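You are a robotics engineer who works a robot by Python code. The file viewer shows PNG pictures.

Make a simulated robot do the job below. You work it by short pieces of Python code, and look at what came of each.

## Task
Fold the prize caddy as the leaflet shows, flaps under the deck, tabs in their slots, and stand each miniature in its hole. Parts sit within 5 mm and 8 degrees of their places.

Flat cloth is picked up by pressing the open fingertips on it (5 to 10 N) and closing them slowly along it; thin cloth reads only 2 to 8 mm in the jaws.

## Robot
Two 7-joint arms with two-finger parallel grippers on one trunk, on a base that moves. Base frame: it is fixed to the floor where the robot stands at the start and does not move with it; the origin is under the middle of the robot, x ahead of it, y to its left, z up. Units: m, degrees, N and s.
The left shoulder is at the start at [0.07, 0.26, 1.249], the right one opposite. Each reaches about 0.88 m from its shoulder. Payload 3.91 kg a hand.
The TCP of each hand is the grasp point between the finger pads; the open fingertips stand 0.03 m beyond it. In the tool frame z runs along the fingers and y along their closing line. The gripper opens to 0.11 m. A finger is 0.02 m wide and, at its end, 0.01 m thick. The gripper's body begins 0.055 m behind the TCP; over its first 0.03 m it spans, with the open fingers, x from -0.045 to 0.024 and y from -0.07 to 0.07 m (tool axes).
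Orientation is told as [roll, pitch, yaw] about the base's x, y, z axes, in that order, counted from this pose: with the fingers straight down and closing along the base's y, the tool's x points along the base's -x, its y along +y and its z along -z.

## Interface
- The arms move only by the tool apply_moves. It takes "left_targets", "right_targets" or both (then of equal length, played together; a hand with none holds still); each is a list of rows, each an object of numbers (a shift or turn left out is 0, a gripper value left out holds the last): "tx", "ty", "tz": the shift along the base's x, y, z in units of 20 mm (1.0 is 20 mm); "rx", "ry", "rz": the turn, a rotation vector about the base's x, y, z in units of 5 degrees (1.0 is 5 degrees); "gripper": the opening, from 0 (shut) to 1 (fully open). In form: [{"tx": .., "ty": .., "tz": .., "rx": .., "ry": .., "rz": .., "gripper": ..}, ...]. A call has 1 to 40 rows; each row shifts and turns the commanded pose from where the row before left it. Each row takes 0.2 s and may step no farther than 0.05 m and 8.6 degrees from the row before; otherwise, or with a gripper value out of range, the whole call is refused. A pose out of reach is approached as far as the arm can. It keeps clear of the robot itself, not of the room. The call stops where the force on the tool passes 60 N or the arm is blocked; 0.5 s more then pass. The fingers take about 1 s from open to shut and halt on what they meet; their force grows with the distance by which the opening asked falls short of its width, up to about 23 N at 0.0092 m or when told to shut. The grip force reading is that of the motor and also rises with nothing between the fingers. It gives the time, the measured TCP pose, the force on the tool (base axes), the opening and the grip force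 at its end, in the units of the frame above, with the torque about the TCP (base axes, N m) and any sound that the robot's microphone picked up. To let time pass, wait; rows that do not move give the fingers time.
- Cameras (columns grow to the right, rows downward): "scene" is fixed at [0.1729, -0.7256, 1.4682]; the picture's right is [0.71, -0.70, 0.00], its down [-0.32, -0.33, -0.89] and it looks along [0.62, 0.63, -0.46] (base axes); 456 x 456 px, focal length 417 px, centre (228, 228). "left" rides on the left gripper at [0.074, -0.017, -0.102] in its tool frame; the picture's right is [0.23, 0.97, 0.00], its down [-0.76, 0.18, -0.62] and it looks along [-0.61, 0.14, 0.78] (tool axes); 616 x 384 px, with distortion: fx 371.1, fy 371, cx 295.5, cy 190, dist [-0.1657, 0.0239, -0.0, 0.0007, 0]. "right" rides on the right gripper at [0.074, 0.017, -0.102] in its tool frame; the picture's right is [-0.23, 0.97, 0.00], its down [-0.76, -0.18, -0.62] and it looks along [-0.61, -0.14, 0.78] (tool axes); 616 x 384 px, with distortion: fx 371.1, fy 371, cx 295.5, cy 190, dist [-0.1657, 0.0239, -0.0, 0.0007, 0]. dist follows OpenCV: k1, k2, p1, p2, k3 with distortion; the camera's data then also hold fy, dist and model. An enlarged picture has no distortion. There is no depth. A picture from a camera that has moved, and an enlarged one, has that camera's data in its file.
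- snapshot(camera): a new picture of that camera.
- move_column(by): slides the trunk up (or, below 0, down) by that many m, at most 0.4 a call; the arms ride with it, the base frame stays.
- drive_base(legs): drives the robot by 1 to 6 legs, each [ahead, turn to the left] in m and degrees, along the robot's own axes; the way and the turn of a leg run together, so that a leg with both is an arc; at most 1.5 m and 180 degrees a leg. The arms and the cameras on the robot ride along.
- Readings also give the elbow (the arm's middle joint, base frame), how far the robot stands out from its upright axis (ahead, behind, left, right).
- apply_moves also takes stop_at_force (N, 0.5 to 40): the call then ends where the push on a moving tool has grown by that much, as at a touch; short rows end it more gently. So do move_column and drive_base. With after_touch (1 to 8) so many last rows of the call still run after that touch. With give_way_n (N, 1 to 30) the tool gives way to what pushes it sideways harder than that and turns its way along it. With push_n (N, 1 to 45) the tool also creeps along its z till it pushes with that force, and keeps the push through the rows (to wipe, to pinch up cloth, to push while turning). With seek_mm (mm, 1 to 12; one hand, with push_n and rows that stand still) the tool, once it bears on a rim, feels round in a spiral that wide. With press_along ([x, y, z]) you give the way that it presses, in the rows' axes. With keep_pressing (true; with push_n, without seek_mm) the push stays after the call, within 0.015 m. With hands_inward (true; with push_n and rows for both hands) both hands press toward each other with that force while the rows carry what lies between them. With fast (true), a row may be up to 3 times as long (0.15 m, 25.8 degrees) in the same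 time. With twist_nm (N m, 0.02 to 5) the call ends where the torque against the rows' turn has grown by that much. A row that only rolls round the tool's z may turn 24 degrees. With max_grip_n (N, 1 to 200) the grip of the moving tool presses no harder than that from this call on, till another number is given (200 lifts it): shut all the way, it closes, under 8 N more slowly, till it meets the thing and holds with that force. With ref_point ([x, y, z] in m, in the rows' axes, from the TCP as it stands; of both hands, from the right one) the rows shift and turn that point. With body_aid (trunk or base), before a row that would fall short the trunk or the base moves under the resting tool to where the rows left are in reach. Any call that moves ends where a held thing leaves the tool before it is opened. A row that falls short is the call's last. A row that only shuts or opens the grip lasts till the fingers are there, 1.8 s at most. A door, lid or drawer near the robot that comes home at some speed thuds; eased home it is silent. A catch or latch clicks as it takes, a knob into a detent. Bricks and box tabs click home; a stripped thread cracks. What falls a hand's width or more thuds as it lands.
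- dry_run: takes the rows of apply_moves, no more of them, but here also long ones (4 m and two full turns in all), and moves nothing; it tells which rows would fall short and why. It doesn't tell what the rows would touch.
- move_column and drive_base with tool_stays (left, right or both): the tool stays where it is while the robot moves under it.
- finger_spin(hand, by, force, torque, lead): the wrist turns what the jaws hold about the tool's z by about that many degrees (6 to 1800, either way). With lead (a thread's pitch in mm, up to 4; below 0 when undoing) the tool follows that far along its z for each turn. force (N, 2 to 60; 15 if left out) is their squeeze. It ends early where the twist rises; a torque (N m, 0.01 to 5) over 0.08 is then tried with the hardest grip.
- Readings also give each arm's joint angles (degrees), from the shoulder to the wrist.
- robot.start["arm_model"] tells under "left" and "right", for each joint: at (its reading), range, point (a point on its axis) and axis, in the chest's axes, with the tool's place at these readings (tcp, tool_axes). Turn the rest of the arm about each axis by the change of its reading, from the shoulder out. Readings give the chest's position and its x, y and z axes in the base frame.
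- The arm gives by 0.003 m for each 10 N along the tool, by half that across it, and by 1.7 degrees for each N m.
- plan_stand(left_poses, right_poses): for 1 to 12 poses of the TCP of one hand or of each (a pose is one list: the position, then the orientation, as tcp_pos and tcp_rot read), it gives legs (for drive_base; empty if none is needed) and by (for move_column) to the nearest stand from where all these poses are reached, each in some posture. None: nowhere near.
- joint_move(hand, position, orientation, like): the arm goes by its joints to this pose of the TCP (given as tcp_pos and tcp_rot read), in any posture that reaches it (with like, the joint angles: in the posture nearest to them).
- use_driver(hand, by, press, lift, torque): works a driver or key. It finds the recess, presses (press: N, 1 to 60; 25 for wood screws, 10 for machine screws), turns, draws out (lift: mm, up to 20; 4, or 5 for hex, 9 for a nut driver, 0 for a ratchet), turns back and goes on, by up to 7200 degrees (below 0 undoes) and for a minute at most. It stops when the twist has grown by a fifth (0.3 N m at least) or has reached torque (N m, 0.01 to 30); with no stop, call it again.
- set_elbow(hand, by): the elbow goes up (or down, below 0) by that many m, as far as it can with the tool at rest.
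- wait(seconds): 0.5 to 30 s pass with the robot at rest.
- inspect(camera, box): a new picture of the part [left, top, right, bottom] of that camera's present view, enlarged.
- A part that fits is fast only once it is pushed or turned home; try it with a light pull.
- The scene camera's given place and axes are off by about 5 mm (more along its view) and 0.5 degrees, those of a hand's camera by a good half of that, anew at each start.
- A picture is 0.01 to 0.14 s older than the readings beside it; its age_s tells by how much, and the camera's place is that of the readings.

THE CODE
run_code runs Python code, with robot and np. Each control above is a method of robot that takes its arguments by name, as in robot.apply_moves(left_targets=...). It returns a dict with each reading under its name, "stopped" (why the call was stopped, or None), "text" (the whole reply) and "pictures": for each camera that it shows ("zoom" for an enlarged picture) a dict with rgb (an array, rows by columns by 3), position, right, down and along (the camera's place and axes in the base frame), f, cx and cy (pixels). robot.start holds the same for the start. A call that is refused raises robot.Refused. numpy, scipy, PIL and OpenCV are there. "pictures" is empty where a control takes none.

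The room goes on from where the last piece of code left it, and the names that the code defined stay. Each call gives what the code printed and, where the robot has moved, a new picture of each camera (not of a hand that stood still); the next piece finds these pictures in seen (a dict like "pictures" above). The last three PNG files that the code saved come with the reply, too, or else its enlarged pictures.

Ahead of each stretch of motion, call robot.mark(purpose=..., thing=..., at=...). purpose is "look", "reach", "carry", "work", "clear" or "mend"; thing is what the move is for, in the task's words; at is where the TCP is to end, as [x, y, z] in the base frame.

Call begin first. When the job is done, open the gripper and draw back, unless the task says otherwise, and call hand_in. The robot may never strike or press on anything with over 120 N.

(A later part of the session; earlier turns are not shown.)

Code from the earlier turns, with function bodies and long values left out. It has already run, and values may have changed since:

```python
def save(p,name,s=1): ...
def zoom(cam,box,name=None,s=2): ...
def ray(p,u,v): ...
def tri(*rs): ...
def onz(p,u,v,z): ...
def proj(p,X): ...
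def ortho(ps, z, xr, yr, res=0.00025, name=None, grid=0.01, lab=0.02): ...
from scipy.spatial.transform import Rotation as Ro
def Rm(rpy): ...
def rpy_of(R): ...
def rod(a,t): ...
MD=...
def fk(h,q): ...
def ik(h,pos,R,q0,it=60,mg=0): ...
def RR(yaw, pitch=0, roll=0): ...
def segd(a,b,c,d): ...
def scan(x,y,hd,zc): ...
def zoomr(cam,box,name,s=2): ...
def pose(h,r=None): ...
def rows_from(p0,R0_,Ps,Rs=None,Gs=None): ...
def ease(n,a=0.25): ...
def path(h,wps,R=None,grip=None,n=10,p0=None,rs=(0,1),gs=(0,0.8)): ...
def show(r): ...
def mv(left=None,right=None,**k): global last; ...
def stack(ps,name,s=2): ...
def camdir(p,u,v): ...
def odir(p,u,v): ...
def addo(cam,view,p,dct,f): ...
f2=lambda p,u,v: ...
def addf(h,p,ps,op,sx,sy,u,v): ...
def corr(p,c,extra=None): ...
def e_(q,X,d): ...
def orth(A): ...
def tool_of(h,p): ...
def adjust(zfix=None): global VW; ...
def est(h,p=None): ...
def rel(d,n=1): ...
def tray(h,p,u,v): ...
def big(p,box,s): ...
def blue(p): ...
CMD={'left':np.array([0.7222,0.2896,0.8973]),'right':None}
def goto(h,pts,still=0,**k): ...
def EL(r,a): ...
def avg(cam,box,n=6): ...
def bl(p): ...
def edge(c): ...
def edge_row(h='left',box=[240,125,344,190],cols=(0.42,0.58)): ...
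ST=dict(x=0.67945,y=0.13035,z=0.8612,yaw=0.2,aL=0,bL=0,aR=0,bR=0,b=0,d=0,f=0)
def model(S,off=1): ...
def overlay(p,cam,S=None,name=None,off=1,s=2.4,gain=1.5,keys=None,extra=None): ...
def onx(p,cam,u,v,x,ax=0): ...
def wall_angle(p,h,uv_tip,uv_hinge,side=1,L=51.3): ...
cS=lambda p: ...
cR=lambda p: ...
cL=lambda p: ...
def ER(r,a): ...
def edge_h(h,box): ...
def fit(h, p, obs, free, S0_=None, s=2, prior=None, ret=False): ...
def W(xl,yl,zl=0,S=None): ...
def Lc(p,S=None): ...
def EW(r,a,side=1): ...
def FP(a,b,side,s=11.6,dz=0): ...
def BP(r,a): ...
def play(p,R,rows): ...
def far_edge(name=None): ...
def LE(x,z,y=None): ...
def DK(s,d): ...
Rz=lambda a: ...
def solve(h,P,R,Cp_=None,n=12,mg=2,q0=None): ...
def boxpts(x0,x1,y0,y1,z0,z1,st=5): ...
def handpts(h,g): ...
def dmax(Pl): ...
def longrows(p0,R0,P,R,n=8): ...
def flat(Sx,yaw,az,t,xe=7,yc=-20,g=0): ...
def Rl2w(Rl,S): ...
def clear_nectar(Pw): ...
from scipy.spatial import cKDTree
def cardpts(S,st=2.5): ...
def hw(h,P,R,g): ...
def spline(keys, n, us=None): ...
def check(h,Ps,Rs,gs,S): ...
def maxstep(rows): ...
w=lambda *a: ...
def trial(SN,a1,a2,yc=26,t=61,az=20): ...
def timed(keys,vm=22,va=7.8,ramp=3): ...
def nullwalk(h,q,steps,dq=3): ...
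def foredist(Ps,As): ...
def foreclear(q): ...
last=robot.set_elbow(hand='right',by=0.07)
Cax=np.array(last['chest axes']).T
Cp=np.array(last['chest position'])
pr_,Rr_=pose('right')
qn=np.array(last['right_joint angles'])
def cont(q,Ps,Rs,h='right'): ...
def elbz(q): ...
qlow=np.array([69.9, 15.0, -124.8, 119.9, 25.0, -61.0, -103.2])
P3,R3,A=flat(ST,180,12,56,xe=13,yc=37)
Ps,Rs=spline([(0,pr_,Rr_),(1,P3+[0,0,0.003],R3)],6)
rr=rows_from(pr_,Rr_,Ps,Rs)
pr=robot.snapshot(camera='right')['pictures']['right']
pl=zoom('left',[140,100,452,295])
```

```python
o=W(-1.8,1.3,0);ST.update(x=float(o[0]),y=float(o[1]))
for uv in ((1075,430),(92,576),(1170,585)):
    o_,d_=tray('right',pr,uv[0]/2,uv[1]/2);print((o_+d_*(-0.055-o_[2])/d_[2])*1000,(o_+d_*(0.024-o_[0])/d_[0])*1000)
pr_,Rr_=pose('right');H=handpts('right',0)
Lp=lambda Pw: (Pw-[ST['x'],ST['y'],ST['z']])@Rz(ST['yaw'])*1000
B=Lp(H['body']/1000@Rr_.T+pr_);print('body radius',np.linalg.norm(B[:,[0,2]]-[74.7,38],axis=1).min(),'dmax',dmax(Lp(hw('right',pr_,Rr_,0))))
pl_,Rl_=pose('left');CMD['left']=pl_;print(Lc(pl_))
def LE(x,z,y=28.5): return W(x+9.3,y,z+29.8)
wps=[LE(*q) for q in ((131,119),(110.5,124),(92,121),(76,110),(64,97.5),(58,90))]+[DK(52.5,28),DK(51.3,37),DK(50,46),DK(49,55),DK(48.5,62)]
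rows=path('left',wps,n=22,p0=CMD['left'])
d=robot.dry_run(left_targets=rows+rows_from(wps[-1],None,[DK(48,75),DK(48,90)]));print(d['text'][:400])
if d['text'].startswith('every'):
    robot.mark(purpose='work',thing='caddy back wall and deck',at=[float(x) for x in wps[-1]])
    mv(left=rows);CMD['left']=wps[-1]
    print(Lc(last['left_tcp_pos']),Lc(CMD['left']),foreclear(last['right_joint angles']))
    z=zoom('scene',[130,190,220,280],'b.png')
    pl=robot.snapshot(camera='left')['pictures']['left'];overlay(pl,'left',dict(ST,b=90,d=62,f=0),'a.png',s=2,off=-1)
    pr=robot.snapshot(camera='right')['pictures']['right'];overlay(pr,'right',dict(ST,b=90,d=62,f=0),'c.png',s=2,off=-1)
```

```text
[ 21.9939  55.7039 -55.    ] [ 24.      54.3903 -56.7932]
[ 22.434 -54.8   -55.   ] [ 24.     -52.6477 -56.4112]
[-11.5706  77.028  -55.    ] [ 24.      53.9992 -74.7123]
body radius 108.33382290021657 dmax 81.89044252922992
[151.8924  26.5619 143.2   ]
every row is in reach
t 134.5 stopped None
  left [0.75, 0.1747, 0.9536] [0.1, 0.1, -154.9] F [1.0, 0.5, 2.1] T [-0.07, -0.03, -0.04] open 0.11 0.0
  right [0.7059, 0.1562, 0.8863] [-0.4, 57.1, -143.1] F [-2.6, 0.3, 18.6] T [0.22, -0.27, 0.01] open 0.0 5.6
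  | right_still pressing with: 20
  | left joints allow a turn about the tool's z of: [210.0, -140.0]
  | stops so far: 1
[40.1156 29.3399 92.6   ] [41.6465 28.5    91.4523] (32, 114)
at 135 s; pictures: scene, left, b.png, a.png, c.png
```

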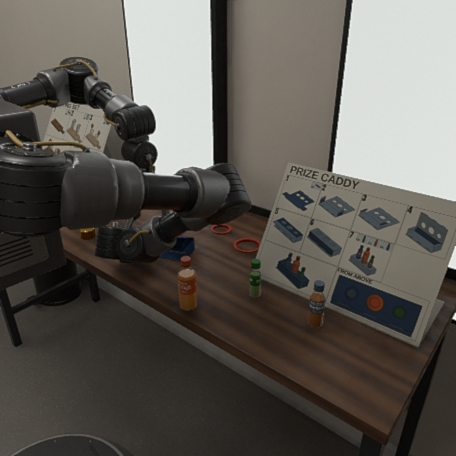

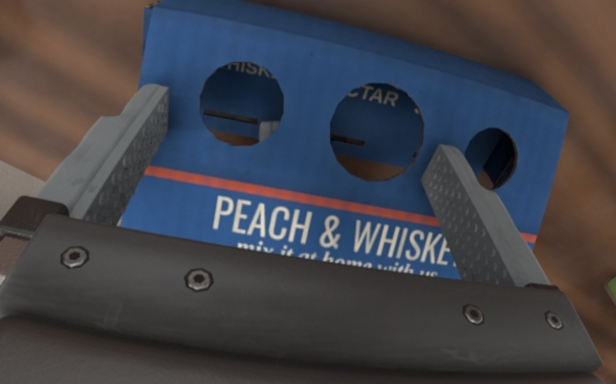

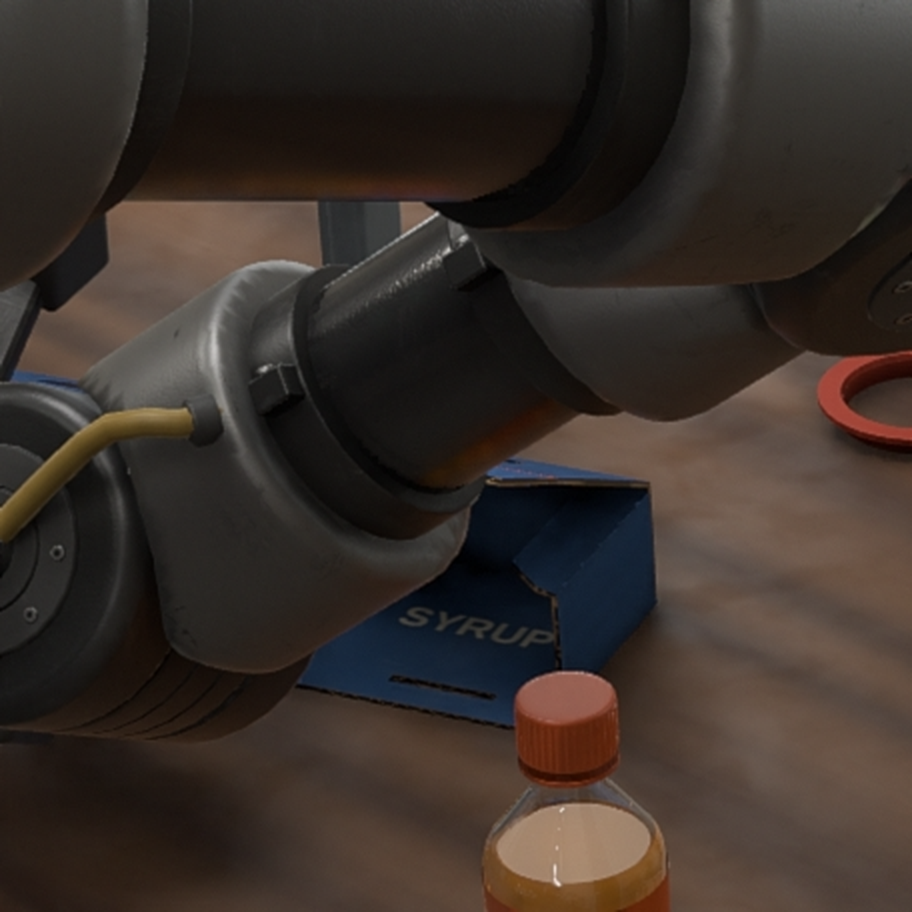

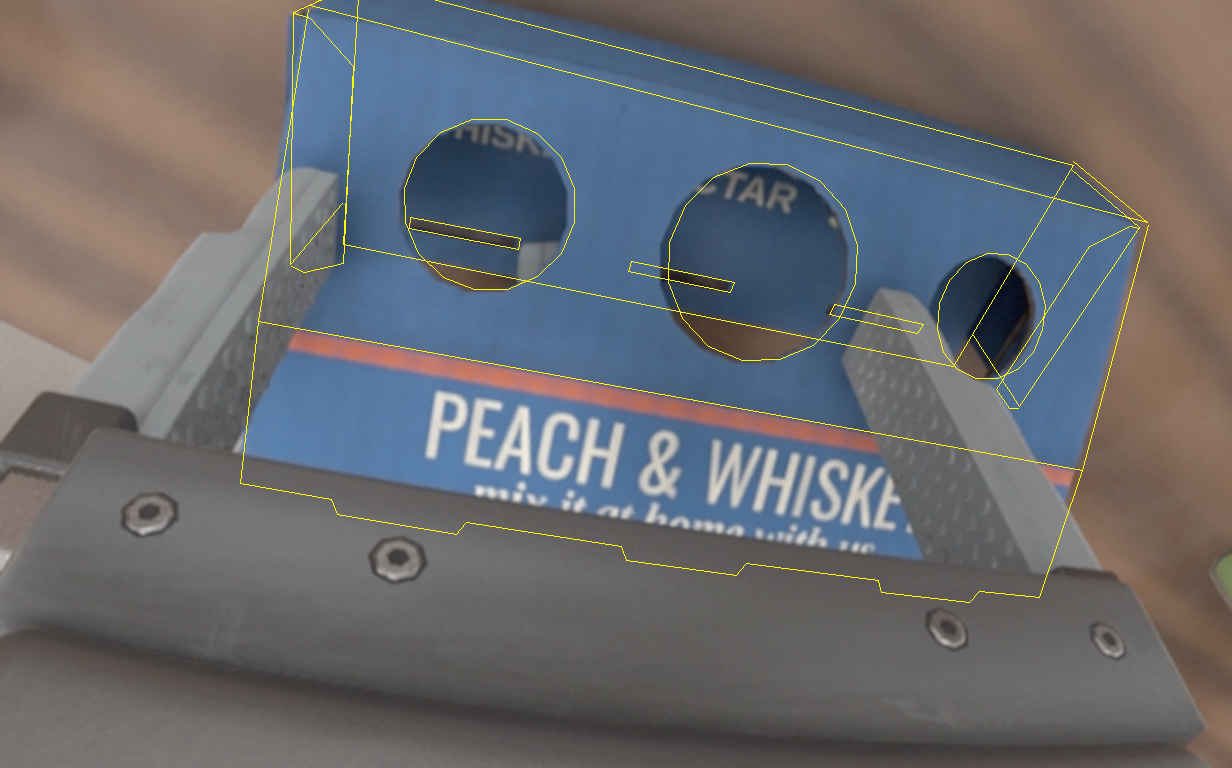

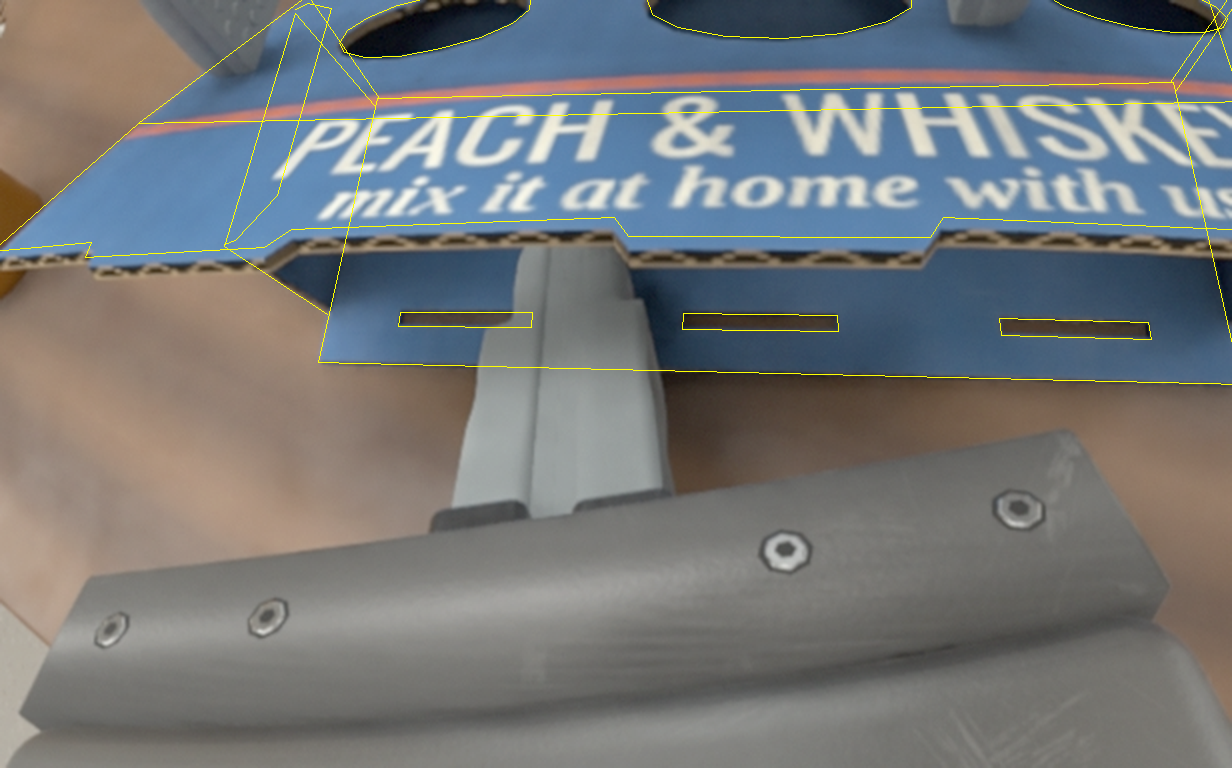

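```python
def LE(x,z,y=28.5): return W(x+10,y,z+29.3)
wps=[DK(48.2,68),DK(48,74),DK(48,80),DK(48,85)]
rows=path('left',wps,n=6,p0=CMD['left'])
robot.mark(purpose='work',thing='caddy deck',at=[float(x) for x in wps[-1]])
mv(left=rows+[{}]*2,stop_at_force=7);CMD['left']=wps[-1]
print(Lc(last['left_tcp_pos']),Lc(CMD['left']),foreclear(last['right_joint angles']))
Sx=dict(ST,b=90,d=85,f=-8)
z=zoom('scene',[150,215,206,271],'b.png')
pl=robot.snapshot(camera='left')['pictures']['left'];overlay(pl,'left',Sx,'a.png',s=2,off=-1)
pr=robot.snapshot(camera='right')['pictures']['right'];overlay(pr,'right',Sx,'c.png',s=2,off=-1)
```

```text
t 136.4 stopped None
  left [0.7473, 0.1734, 0.9358] [0.1, 0.1, -154.9] F [-1.0, 1.0, 5.0] T [-0.02, -0.01, -0.07] open 0.11 0.0
  right [0.7057, 0.1564, 0.8862] [-0.5, 57.2, -143.2] F [-2.0, -1.1, 20.9] T [0.24, -0.37, -0.03] open 0.0 5.5
  | left_mean force: [-0.58, 0.47, 5.49]
  | right_mean force: [-1.77, -1.09, 19.02]
  | right_still pressing with: 20
  | left joints allow a turn about the tool's z of: [210.0, -140.0]
  | stops so far: 1
[37.1191 29.308  74.8   ] [36.9698 28.5    72.4797] (34, 115)
at 136 s; pictures: scene, left, b.png, a.png, c.png
```

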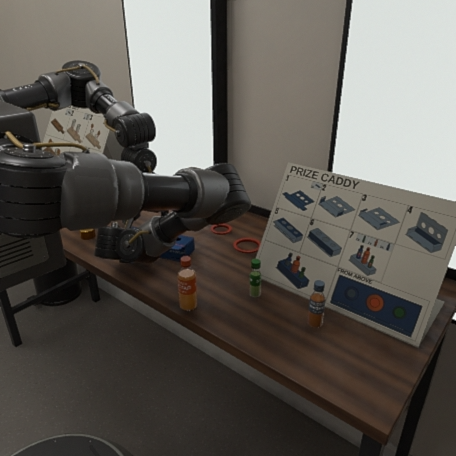

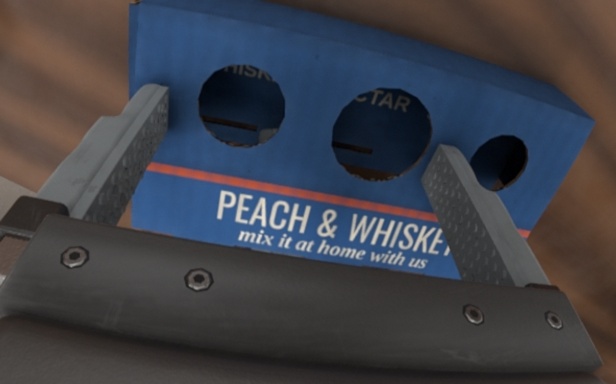

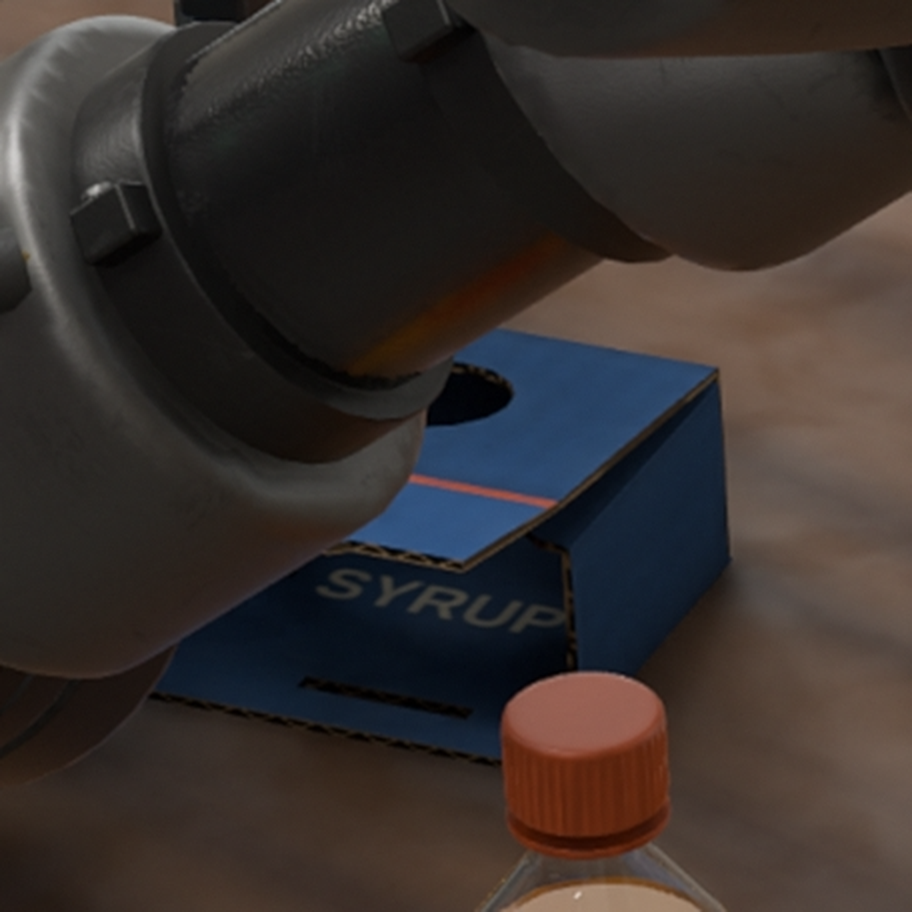

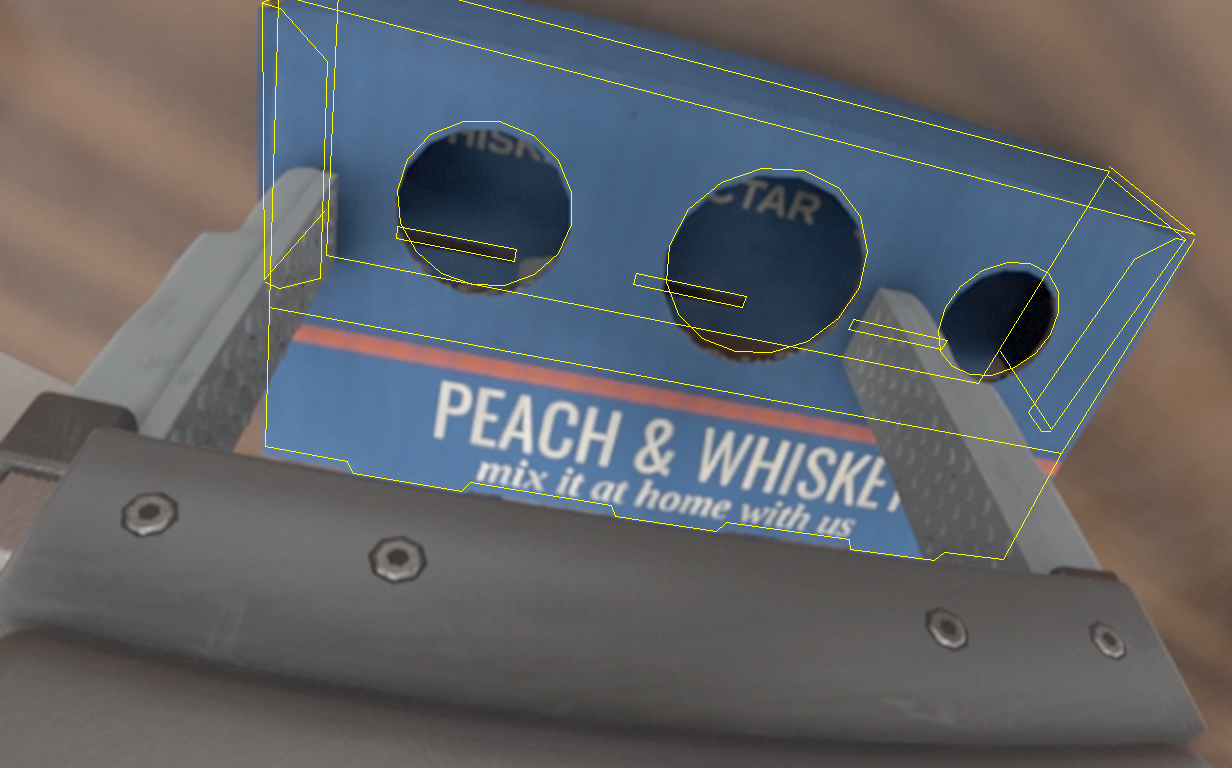

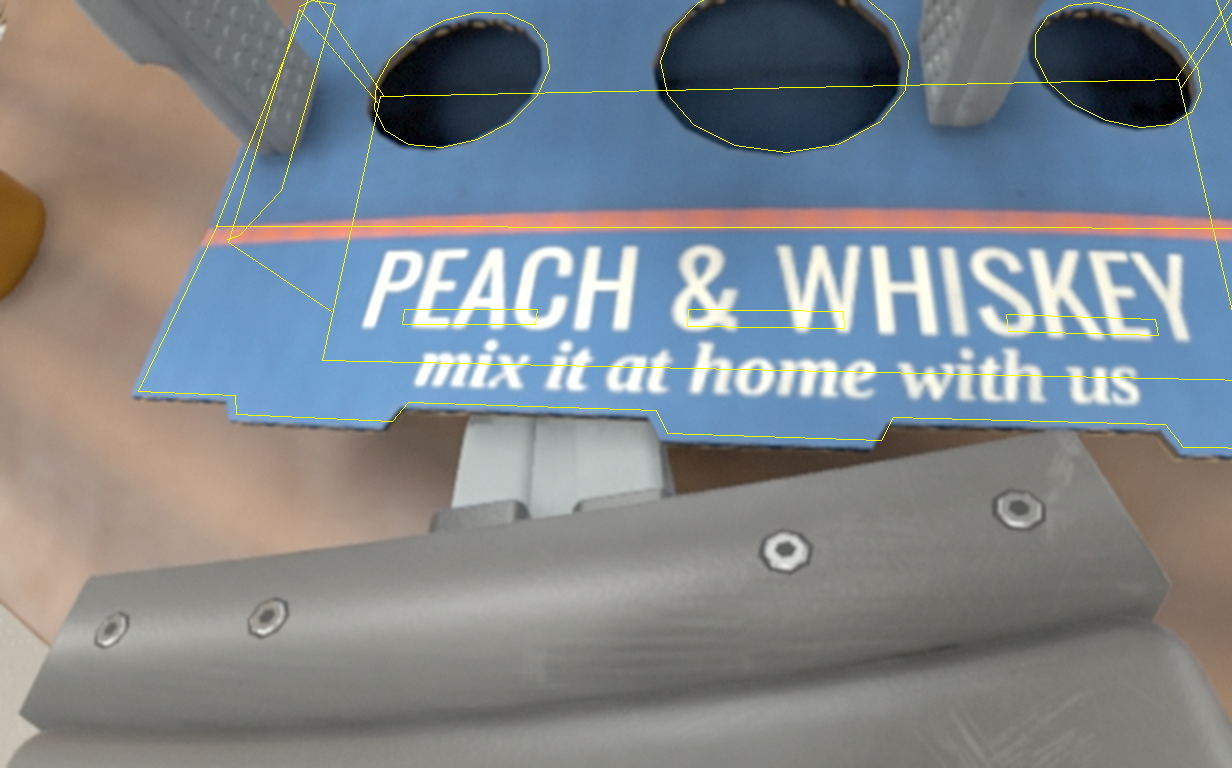

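```python
Cax=np.array(last['chest axes']).T;Cp=np.array(last['chest position'])
pr_,Rr_=pose('right');qn=np.array(last['right_joint angles']);print(qn)
for yc,az,t in ((40,12,56),(45,15,46),(55,15,42),(45,25,42),(60,25,42),(45,35,42)):
    P,R,A=flat(ST,180,az,t,xe=-50,yc=yc);P=P+[0,0,0.004]
    Pm,Rm_,_=flat(ST,180,12+(az-12)*0.2,56-(56-t)*0.15,xe=-12,yc=37+(yc-37)*0.3)
    Ps,Rs=spline([(0,pr_,R3),(0.4,Pm+[0,0,0.003],Rm_),(1,P,R)],7)
    c=cont(qn,Ps,Rs);d=robot.dry_run(right_targets=rows_from(pr_,R3,Ps,Rs))
    print(yc,az,t,[foreclear(q)[0] for q,e in c],c[-1][0].round(0),'elb %.3f'%elbz(c[-1][0]),'low',[foreclear(q)[0] for q,e in cont(qlow,Ps,Rs)],d['text'][:100])
```

```text
[  76.1    2.1 -136.8  116.6   31.6  -74.   -92.7]
40 12 56 [29, 40, 63, 87, 96, 101, 102] [  87.  -11. -146.  127.    4.  -87.  -47.] elb 1.206 low [6, 18, 26, 17, 15, 13, 12] every row is in reach
45 15 46 [29, 33, 35, 26, 8, 41, 65] [  32.   16.  -84.  127.    6.  -82. -134.] elb 0.937 low [6, 12, 17, 15, 7, 41, 61] every row is in reach
55 15 42 [28, 30, 26, 8, 26, 84, 101] [  19.    9.  -67.  125.   -3.  -87. -145.] elb 0.896 low [6, 11, 12, 4, 29, 81, 96] every row is in reach
45 25 42 [28, 30, 27, 15, 8, 5, 9] [ 50.   9. -78. 125. -83. -65. -49.] elb 1.011 low [5, 8, 8, 6, 15, 4, 9] every row is in reach
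60 25 42 [28, 30, 26, 11, 14, -1, 9] [ 53.   6. -82. 124. -83. -66. -44.] elb 1.023 low [6, 9, 8, 4, 33, 91, 122] every row is in reach
45 35 42 [28, 29, 27, 29, 45, 68, 78] [  75.   12. -112.  125.  -35.  -53.  -66.] elb 1.144 low [5, 7, 7, 11, 26, 48, 59] every row is in reach
at 136 s; pictures: scene
```

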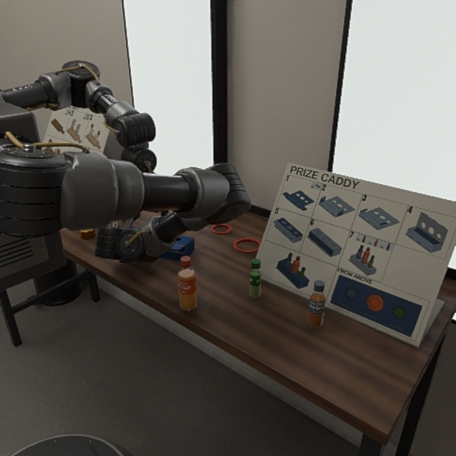

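```python
def ikw(h,pos,R,q0,w0,it=40,mg=1):
    m=MD[h];q=np.array(q0,float)
    for k in range(it):
        p,Rc,Ps,As=fk(h,q);e=np.r_[pos-p,0.25*Ro.from_matrix(R@Rc.T).as_rotvec()]
        if np.linalg.norm(e)<1e-4:break
        J=np.r_[np.cross(As,p-Ps).T,0.25*As.T];w=np.array(w0,float)
        for _ in range(3):
            Jw=J*w;dq=w*(Jw.T@np.linalg.solve(Jw@Jw.T+2e-5*np.eye(6),e))
            bl=((q<=m['lo']+mg+1e-6)&(dq<0))|((q>=m['hi']-mg-1e-6)&(dq>0))
            if not bl.any():break
            w[bl]=0
        dq=np.degrees(dq);dq*=min(1,5/max(1e-9,np.abs(dq).max()));q=np.clip(q+dq,m['lo']+mg,m['hi']-mg)
    return q,np.linalg.norm(e)
def contw(q,Ps,Rs,ww):
    out=[]
    for P,R in zip(Ps,Rs):
        q,e=ikw('right',Cax.T@(P-Cp),Cax.T@R,q,[1,1,1,1,ww,ww,ww]);out.append(q.copy())
    return out
qa=np.array([82.6, 4.5, -143.5, 119.6, 36.4, -62.6, -90.7]);qb=np.array([74.2, 4.9, -131.8, 117.6, 25.5, -74.1, -92.9])
fw=lambda q:(Cax@fk('right',q)[0]+Cp,Cax@fk('right',q)[1])
Ps,Rs=spline([(0,*fw(qa)),(1,*fw(qb))],6)
for ww in (0.5,1,1.5,2,4): print(ww,contw(qa,Ps,Rs,ww)[-1].round(1))
for yc,az,t,f in ((40,12,56,.4),(45,20,56,.4),(45,25,54,.4),(50,30,52,.4),(55,30,54,.4),(55,35,50,.4),(45,35,48,.4),(60,40,50,.4),(50,45,45,.4)):
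    P,R,A=flat(ST,180,az,t,xe=-50,yc=yc);P=P+[0,0,0.004]
    Pm,Rm_,_=flat(ST,180,12+(az-12)*f,56-(56-t)*0.25,xe=-12,yc=37+(yc-37)*0.45)
    Ps,Rs=spline([(0,pr_,R3),(0.4,Pm+[0,0,0.003],Rm_),(1,P,R)],7)
    print(yc,az,t)
    for ww in (0.5,1,3):
        c=contw(qn,Ps,Rs,ww);print('    ',ww,[foreclear(q)[0] for q in c],min(foreclear(q)[1] for q in c),c[-1].round(0),'elb %.3f'%elbz(c[-1]))
```

```text
0.5 [  75.9    3.8 -133.   117.7   22.8  -74.3  -88.2]
1 [  77.3    2.9 -133.9  117.7   20.5  -74.5  -84.1]
1.5 [  78.6    2.1 -134.7  117.8   18.2  -74.6  -80.4]
2 [  79.5    1.4 -135.2  117.8   16.3  -74.7  -77.5]
4 [  81.5   -0.2 -136.3  117.8   12.   -74.9  -70.8]
40 12 56
     0.5 [27, 40, 63, 87, 96, 101, 102] 116 [  87.  -11. -146.  127.    4.  -87.  -47.] elb 1.206
     1 [29, 40, 63, 87, 96, 101, 102] 116 [  87.  -11. -146.  127.    4.  -87.  -47.] elb 1.206
     3 [37, 37, 64, 87, 96, 101, 102] 117 [  87.  -11. -146.  127.    4.  -87.  -47.] elb 1.206
45 20 56
     0.5 [27, 38, 38, 20, 12, 7, 5] 111 [  64.    3. -143.  126.   83.  -69. -151.] elb 1.062
     1 [29, 37, 38, 20, 12, 7, 5] 111 [  64.    3. -143.  126.   83.  -69. -151.] elb 1.062
     3 [37, 33, 28, 19, 12, 8, 5] 113 [  64.    3. -143.  126.   83.  -69. -151.] elb 1.062
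45 25 54
     0.5 [26, 34, 42, 34, 26, 23, 23] 102 [  76.    4. -146.  127.   52.  -68. -116.] elb 1.135
     1 [28, 33, 37, 33, 26, 23, 23] 102 [  76.    4. -146.  127.   52.  -68. -116.] elb 1.135
     3 [37, 33, 27, 23, 21, 20, 21] 103 [  75.    5. -144.  127.   50.  -67. -116.] elb 1.129
50 30 52
     0.5 [25, 30, 33, 35, 36, 39, 40] 94 [  83.    3. -144.  127.   30.  -63.  -96.] elb 1.177
     1 [28, 31, 32, 32, 33, 35, 37] 93 [  81.    5. -141.  127.   27.  -63.  -97.] elb 1.166
     3 [37, 34, 31, 30, 30, 32, 34] 93 [  79.    7. -139.  127.   25.  -63.  -98.] elb 1.157
55 30 54
     0.5 [26, 33, 38, 38, 32, 30, 29] 93 [  80.    3. -146.  126.   41.  -63. -107.] elb 1.157
     1 [28, 33, 35, 34, 32, 30, 29] 93 [  80.    3. -146.  126.   41.  -63. -107.] elb 1.157
     3 [37, 33, 28, 25, 24, 24, 24] 94 [  77.    6. -141.  126.   37.  -63. -108.] elb 1.141
55 35 50
     0.5 [24, 26, 28, 32, 38, 46, 49] 97 [  83.    7. -137.  126.   13.  -57.  -88.] elb 1.181
     1 [27, 29, 30, 33, 38, 45, 48] 97 [  82.    8. -135.  126.   11.  -57.  -89.] elb 1.175
     3 [38, 36, 35, 36, 40, 45, 48] 97 [  82.    8. -135.  126.   11.  -57.  -89.] elb 1.175
45 35 48
     0.5 [23, 24, 25, 30, 40, 51, 56] 95 [  83.    9. -133.  126.    3.  -56.  -83.] elb 1.184
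     1 [27, 27, 29, 33, 41, 51, 55] 95 [  83.    9. -132.  126.    2.  -56.  -83.] elb 1.182
     3 [38, 36, 36, 39, 45, 53, 56] 97 [  83.    8. -134.  126.    4.  -56.  -83.] elb 1.186
60 40 50
     0.5 [24, 26, 29, 33, 40, 47, 50] 93 [  85.    6. -139.  125.   13.  -52.  -90.] elb 1.192
     1 [27, 29, 30, 34, 39, 45, 48] 93 [  83.    8. -136.  125.   11.  -52.  -91.] elb 1.184
     3 [38, 35, 34, 36, 40, 45, 47] 93 [  83.    8. -135.  125.   10.  -52.  -91.] elb 1.181
50 45 45
     0.5 [22, 21, 27, 38, 51, 65, 71] 94 [  88.    8. -133.  124.   -2.  -44.  -82.] elb 1.214
     1 [26, 26, 32, 40, 51, 64, 70] 94 [  86.    9. -131.  124.   -5.  -44.  -83.] elb 1.206
     3 [38, 37, 40, 45, 54, 65, 70] 96 [  87.    9. -132.  124.   -4.  -44.  -83.] elb 1.208
at 136 s; pictures: none, as the robot has not moved
```

```python
lv=lambda *a: Rz(ST['yaw'])@np.array(a,float)/1000
p0c=pr_-[0,0,0.005]
Dr=[(0,0,3.5),(-2,0.5,7),(-8,3,8),(-15,7,8.3),(-20,10,8.5)]
Ps=[p0c+lv(*d) for d in Dr];Rs=[Rz(a)@R3 for a in (0,0,0.6,1.5,2.2)]
for ww in (0.3,1,3): c=contw(qn,Ps,Rs,ww);print([foreclear(q)[0] for q in c],c[-1].round(0))
rr=rows_from(p0c,R3,Ps,Rs)
Dl=[(-1.1,0,0.6),(-1.8,0,0.5),(-1.7,0,-2),(-1.4,0,-4.5),(-1.3,0,-5.5)]
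PL=[CMD['left']+lv(*d) for d in Dl];rl=rows_from(CMD['left'],None,PL)
d=robot.dry_run(right_targets=rr,left_targets=rl);print(d['text'])
if d['text'].startswith('every'):
    robot.mark(purpose='work',thing='caddy deck',at=[float(x) for x in PL[-1]])
    mv(left=rl,right=rr);CMD['left']=PL[-1];CMD['right']=Ps[-1];RC=Rs[-1]
    for h in CMD: print(h,Lc(last[h+'_tcp_pos']),Lc(CMD[h]))
    print(last['right_joint angles'],last['right_elbow'],foreclear(last['right_joint angles']))
    Sx=dict(ST,b=90,d=90,f=0)
    z=zoom('scene',[150,215,206,271],'b.png')
    pl=robot.snapshot(camera='left')['pictures']['left'];overlay(pl,'left',Sx,'a.png',s=2,off=-1)
    pr=robot.snapshot(camera='right')['pictures']['right'];overlay(pr,'right',Sx,'c.png',s=2,off=-1)
```

```text
[21, 24, 30, 39, 46] [  79.   -1. -141.  120.   34.  -76.  -91.]
[25, 27, 32, 39, 45] [  78.   -1. -141.  120.   35.  -76.  -92.]
[38, 40, 39, 38, 38] [  77.    0. -140.  120.   38.  -76.  -97.]
every row is in reach
t 137.7 stopped None
  left [0.7479, 0.1732, 0.9308] [0.1, 0.0, -154.9] F [0.5, 0.5, 7.6] T [-0.09, -0.04, -0.04] open 0.1099 0.1
  right [0.6859, 0.1564, 0.8858] [0.1, 56.1, -140.8] F [0.5, -0.9, -0.6] T [0.02, 0.01, 0.0] open 0.0 5.4
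  | left joints allow a turn about the tool's z of: [210.0, -140.0]
  | right joints allow a turn about the tool's z of: [340.0, -180.0]
  | stops so far: 1
left [37.5776 28.8724 69.8   ] [35.6698 28.5    66.9797]
right [-25.6942  39.9592  24.8   ] [-27.7639  41.56    28.7   ]
[79.2, -2.3, -143.1, 119.5, 37.1, -76.5, -91.6] [0.723, -0.139, 1.1554] (47, 120)
at 138 s; pictures: scene, right, left, b.png, a.png, c.png
```

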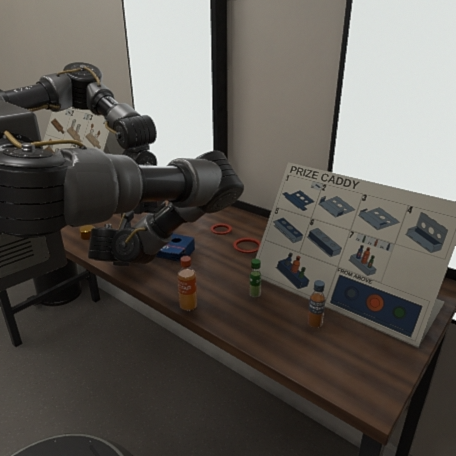

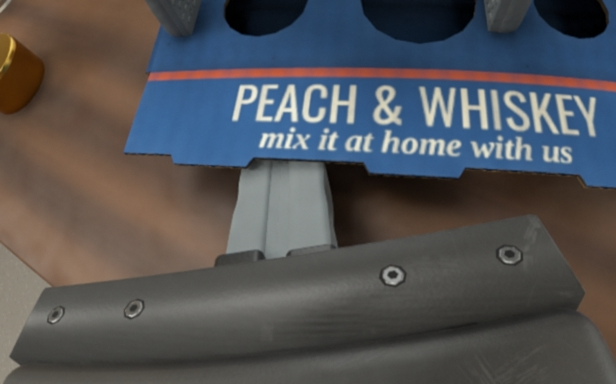

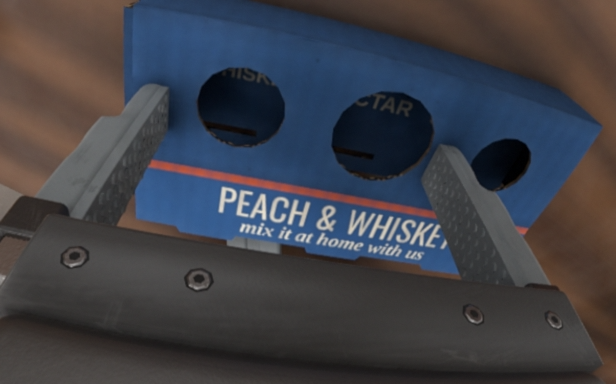

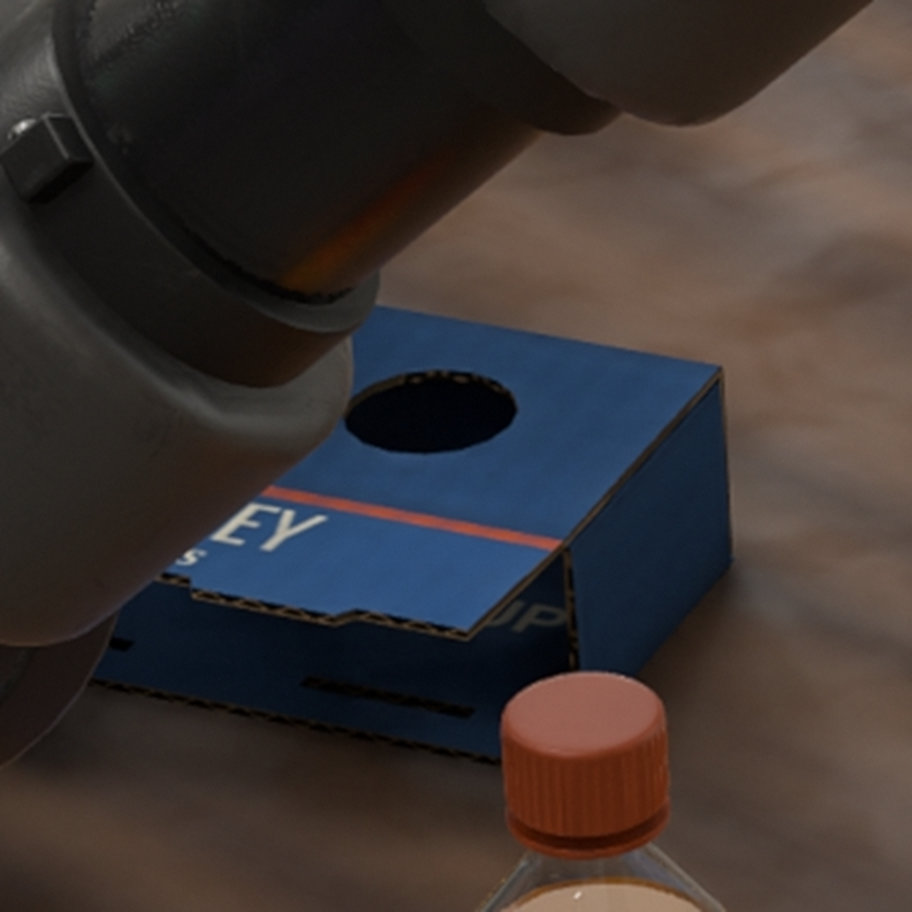

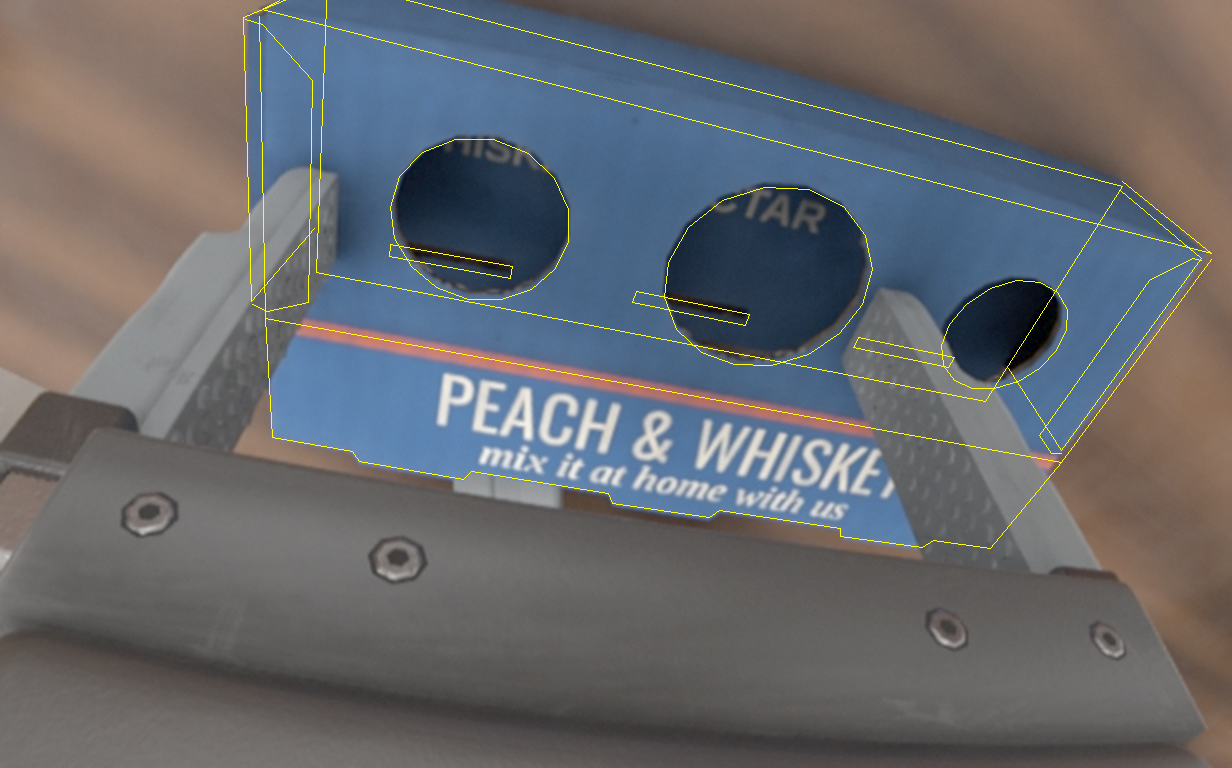

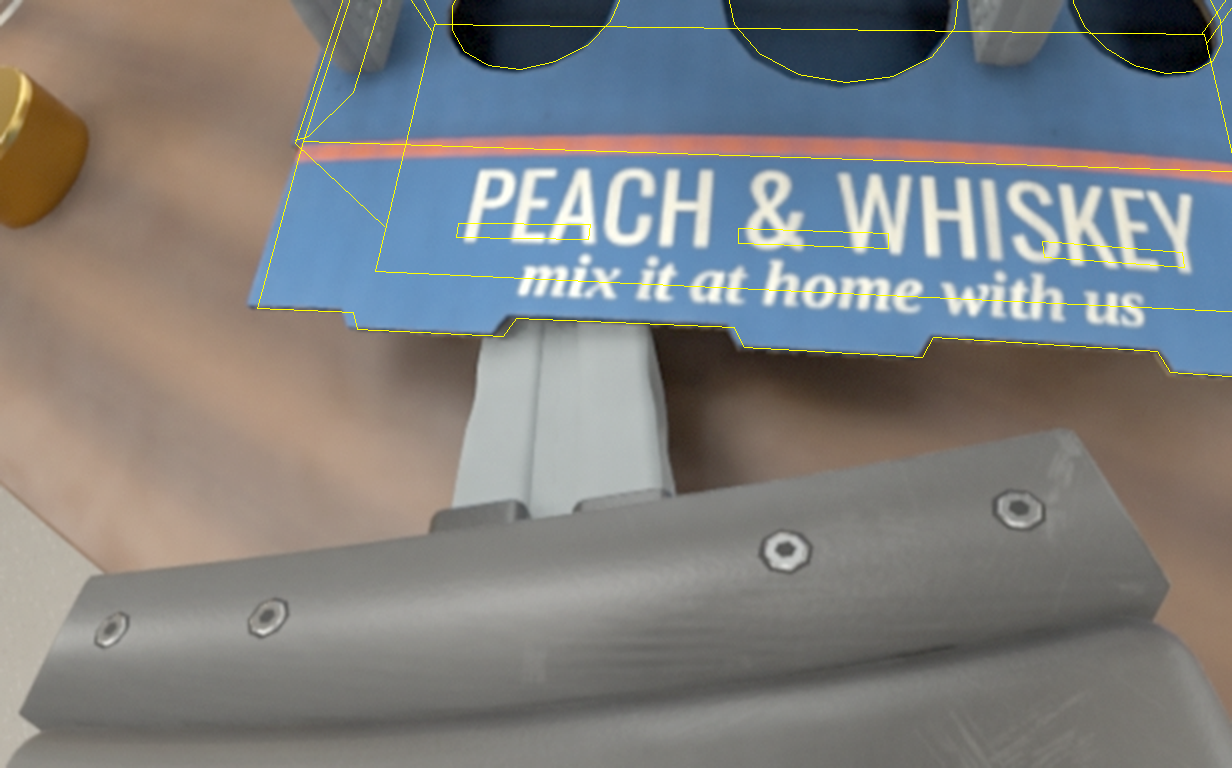

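```python
ST.update(b=90,d=90,f=0)
Cax=np.array(last['chest axes']).T;Cp=np.array(last['chest position'])
pr_,Rr_=pose('right');pl_,Rl_=pose('left');qn=np.array(last['right_joint angles'])
R2=Rl2w(RR(90,0,15),ST);TL=cKDTree(hw('left',pl_,Rl_,110))
for (az,t),(x2,y2,z2,az2,ro2,t2) in (((33,50),(-60,15,92,50,135,35)),((28,51),(-62,20,92,45,135,36)),((36,47),(-58,15,92,55,125,33))):
    Pa,Ra,_=flat(ST,175,az,t,xe=-50,yc=55)
    k2=[(0,pr_,Rr_),(0.04,pr_+lv(-5,1,3),Rz(1.5)@Rr_),(0.25,Pa+[0,0,0.009],Ra),(0.52,W(x2,y2,z2),Rl2w(Rz(az2)@RR(ro2,-t2),ST)),(0.78,W(-12,-62,105),Rl2w(Rz(70)@RR(55,-22),ST)),(1,W(34,-88,82),R2)]
    Ps2,Rs2,u=timed(k2,vm=18);n=len(u);print(n,Lc(Pa))
    gs=[0 if x<0.7 else 88 for x in u]
    check('right',Ps2,Rs2,gs,ST)
    print('left',[round(1000*TL.query(hw('right',P,R,g))[0].min()) for P,R,g in zip(Ps2,Rs2,gs)])
    for ww in (0.3,1,3): c=contw(qn,Ps2,Rs2,ww);print([foreclear(q)[0] for q in c],min(foreclear(q)[1] for q in c),c[-1].round(0))
    rr=rows_from(pr_,Rr_,Ps2,Rs2,[None if x<0.62 else 0.088 for x in u]);print(maxstep(rr),robot.dry_run(right_targets=rr)['text'])
```

```text
26 [-68.3845  53.9     28.5826]
card,nectar,table [(0, 129, 3), (0, 125, 5), (4, 117, 7), (11, 107, 8), (14, 98, 13), (11, 96, 24), (14, 98, 35), (20, 100, 45), (26, 102, 54), (30, 102, 60), (31, 97, 63), (31, 93, 66), (31, 91, 68), (31, 90, 70), (32, 91, 71), (32, 93, 72), (23, 96, 55), (24, 100, 57), (24, 104, 59), (24, 110, 61), (23, 114, 61), (21, 119, 60), (18, 125, 57), (15, 130, 55), (13, 134, 53), (11, 136, 51)]
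left [31, 36, 40, 45, 41, 32, 26, 20, 14, 12, 21, 26, 26, 15, 4, 5, 1, 0, 0, 0, 0, 10, 17, 16, 16, 17]
[49, 42, 39, 48, 79, 108, 128, 144, 157, 166, 171, 176, 181, 186, 190, 195, 199, 204, 210, 216, 220, 224, 227, 230, 231, 232] 107 [ 111.   -1. -141.   94.  -22.   23.   74.]
[49, 41, 40, 49, 77, 107, 127, 144, 156, 165, 171, 176, 181, 186, 190, 195, 199, 204, 210, 217, 222, 226, 229, 232, 233, 234] 107 [ 108.    2. -135.   93.  -30.   22.   70.]
[45, 41, 43, 53, 78, 107, 127, 143, 156, 165, 171, 176, 181, 185, 190, 195, 200, 205, 211, 217, 222, 226, 230, 232, 234, 235] 108 [ 107.    2. -133.   93.  -33.   21.   69.]
(np.float64(14.445027084770448), np.float64(7.133345334340818)) every row is in reach
25 [-68.8333  55.2816  28.2988]
card,nectar,table [(0, 129, 3), (0, 126, 5), (5, 123, 7), (13, 119, 9), (12, 113, 17), (11, 110, 28), (16, 110, 39), (23, 111, 49), (29, 108, 57), (31, 102, 62), (32, 98, 65), (32, 94, 67), (32, 92, 69), (32, 92, 71), (32, 93, 72), (23, 96, 54), (24, 99, 57), (24, 104, 59), (24, 109, 61), (23, 114, 61), (21, 119, 60), (17, 125, 57), (15, 130, 55), (13, 134, 53), (11, 136, 51)]
left [31, 36, 43, 50, 44, 36, 30, 25, 18, 21, 26, 32, 20, 8, 7, 1, 1, 0, 0, 1, 9, 17, 16, 16, 17]
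[49, 40, 40, 42, 91, 126, 143, 155, 164, 169, 174, 179, 184, 188, 193, 198, 204, 210, 216, 222, 226, 230, 233, 234, 235] 112 [ 107.    3. -132.   93.  -34.   21.   68.]
[49, 40, 40, 46, 90, 124, 142, 155, 164, 169, 174, 179, 184, 188, 193, 198, 204, 210, 217, 223, 227, 231, 234, 235, 236] 112 [ 105.    4. -129.   93.  -38.   20.   66.]
[45, 39, 40, 52, 95, 125, 142, 155, 164, 169, 174, 179, 184, 188, 193, 198, 204, 210, 217, 222, 227, 231, 233, 235, 236] 112 [ 106.    3. -131.   93.  -35.   21.   68.]
(np.float64(16.590335519177202), np.float64(7.173400904418018)) every row is in reach
26 [-67.1162  53.8007  29.3831]
card,nectar,table [(0, 129, 3), (0, 124, 5), (3, 115, 7), (9, 103, 8), (16, 94, 11), (12, 94, 20), (11, 97, 29), (15, 101, 39), (21, 105, 48), (26, 107, 55), (29, 103, 61), (30, 99, 64), (30, 95, 66), (30, 93, 69), (31, 93, 71), (32, 94, 72), (23, 96, 54), (24, 100, 57), (24, 104, 59), (24, 109, 61), (23, 114, 61), (21, 119, 60), (17, 125, 57), (15, 130, 55), (13, 134, 53), (11, 136, 51)]
left [31, 35, 38, 40, 36, 24, 19, 12, 9, 4, 14, 18, 26, 15, 3, 6, 1, 0, 0, 0, 1, 9, 17, 16, 16, 17]
[49, 46, 40, 56, 86, 113, 131, 145, 157, 166, 172, 176, 181, 185, 189, 194, 199, 204, 210, 216, 222, 226, 230, 232, 234, 235] 108 [ 107.    3. -132.   93.  -34.   21.   68.]
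[49, 45, 44, 60, 86, 113, 131, 145, 156, 166, 172, 176, 181, 185, 189, 194, 199, 204, 210, 217, 222, 227, 231, 233, 235, 236] 109 [ 106.    4. -130.   93.  -37.   20.   67.]
[45, 44, 51, 67, 88, 113, 131, 145, 156, 166, 172, 176, 181, 185, 189, 194, 199, 204, 210, 217, 222, 226, 230, 233, 235, 235] 110 [ 107.    3. -132.   93.  -34.   21.   68.]
(np.float64(12.797796538352344), np.float64(7.166621561301023)) every row is in reach
at 138 s; pictures: scene
```

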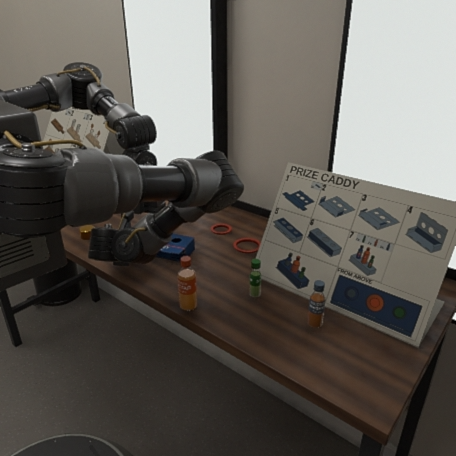

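```python
R2=Rl2w(RR(90,0,18),ST)
Pa,Ra,_=flat(ST,165,32,51,xe=-51,yc=48)
k2=[(0,pr_,Rr_),(0.04,pr_+lv(-6,1,3),Rz(1.5)@Rr_),(0.25,Pa+[0,0,0.008],Ra),(0.52,W(-76,-8,88),Rl2w(Rz(48)@RR(112,-37),ST)),(0.76,W(-50,-84,100),Rl2w(Rz(72)@RR(45,-25),ST)),(1,W(34,-92,82),R2)]
Ps2,Rs2,u=timed(k2,vm=19,va=8.2);n=len(u);print(n,Lc(Pa))
gs=[0 if x<0.62 else 88 for x in u]
check('right',Ps2,Rs2,gs,ST)
print('left',[round(1000*TL.query(hw('right',P,R,g))[0].min()) for P,R,g in zip(Ps2,Rs2,gs)])
print('down',[round(1000*TL.query(hw('right',W(x,-92,z),R2,g))[0].min()) for x,z,g in ((34,70,88),(34,55,88),(34,42,88),(43,42,66))])
for ww in (0.3,1,3): c=contw(qn,Ps2,Rs2,ww);print([foreclear(q)[0] for q in c],min(foreclear(q)[1] for q in c),c[-1].round(0))
rr=rows_from(pr_,Rr_,Ps2,Rs2,[None if x<0.6 else 0.088 for x in u]);print(maxstep(rr),robot.dry_run(right_targets=rr)['text'])
```

```text
25 [-67.9824  45.7263  29.3977]
card,nectar,table [(-1, 129, 3), (0, 126, 5), (6, 119, 7), (14, 108, 8), (16, 95, 13), (15, 91, 21), (17, 90, 29), (22, 90, 38), (27, 89, 46), (32, 82, 52), (36, 75, 57), (39, 67, 61), (40, 61, 63), (52, 56, 42), (51, 53, 45), (49, 51, 48), (47, 52, 52), (44, 57, 55), (39, 67, 57), (32, 78, 58), (26, 92, 57), (17, 107, 55), (14, 120, 54), (12, 129, 52), (11, 133, 51)]
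left [31, 37, 43, 47, 46, 45, 43, 43, 50, 55, 56, 49, 44, 29, 34, 31, 30, 26, 20, 21, 28, 30, 28, 26, 24]
down [24, 24, 25, 25]
[50, 36, 29, 37, 59, 78, 93, 108, 121, 131, 140, 147, 154, 160, 166, 172, 178, 186, 193, 200, 207, 214, 220, 224, 226] 101 [ 111.    0. -143.   94.  -18.   24.   73.]
[49, 36, 32, 40, 58, 77, 93, 107, 120, 131, 140, 147, 154, 160, 166, 172, 178, 186, 194, 201, 208, 215, 221, 225, 227] 102 [ 109.    2. -139.   94.  -23.   24.   71.]
[45, 36, 37, 47, 61, 77, 93, 107, 120, 131, 140, 147, 154, 160, 166, 172, 178, 186, 194, 201, 208, 216, 222, 226, 229] 103 [ 108.    4. -135.   93.  -28.   23.   69.]
(np.float64(16.74568042620339), np.float64(7.3283525566876175)) every row is in reach
at 138 s; pictures: scene
```

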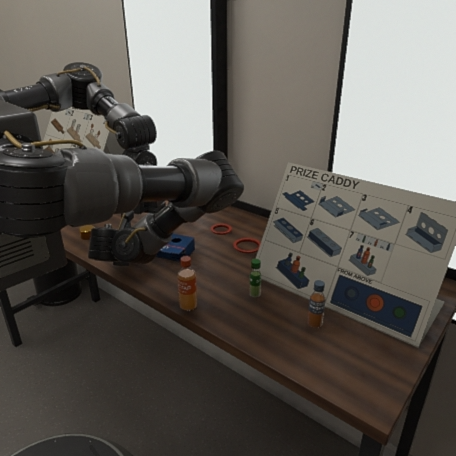

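```python
robot.mark(purpose='reach',thing='caddy front wall',at=[float(x) for x in Ps2[-1]])
mv(right=rr,max_grip_n=14);CMD['right']=Ps2[-1]
for h in CMD: print(h,Lc(last[h+'_tcp_pos']),Lc(CMD[h]))
print(last['right_joint angles'],last['right_elbow'],rpy_of(R2))
z=zoom('scene',[112,195,212,295],'b.png',2.4);overlay(z,'scene',ST,'b.png',s=2.4,off=-1)
pl=robot.snapshot(camera='left')['pictures']['left'];overlay(pl,'left',ST,'a.png',s=2,off=-1)
pr=robot.snapshot(camera='right')['pictures']['right'];overlay(pr,'right',ST,'c.png',s=2,off=-1)
```

```text
t 143.1 stopped None
  left [0.7479, 0.1731, 0.9307] [0.1, 0.1, -154.9] F [0.3, 0.6, 7.0] T [-0.05, -0.09, -0.02] open 0.1099 0.0
  right [0.7944, 0.0632, 0.9433] [-0.2, -18.3, 115.3] F [-0.1, -0.3, 0.5] T [-0.02, -0.01, 0.0] open 0.0876 0.0
  | right joints allow a turn about the tool's z of: [120.0, -240.0]
  | stops so far: 1
left [37.5352 28.7818 69.7   ] [35.6698 28.5    66.9797]
right [ 33.0246 -90.4655  82.3   ] [ 34. -92.  82.]
[101.6, 8.3, -122.9, 92.3, -41.8, 19.3, 62.0] [0.7309, -0.2003, 1.31] [  0.  -18.  115.1]
at 143 s; pictures: scene, right, b.png, a.png, c.png
```

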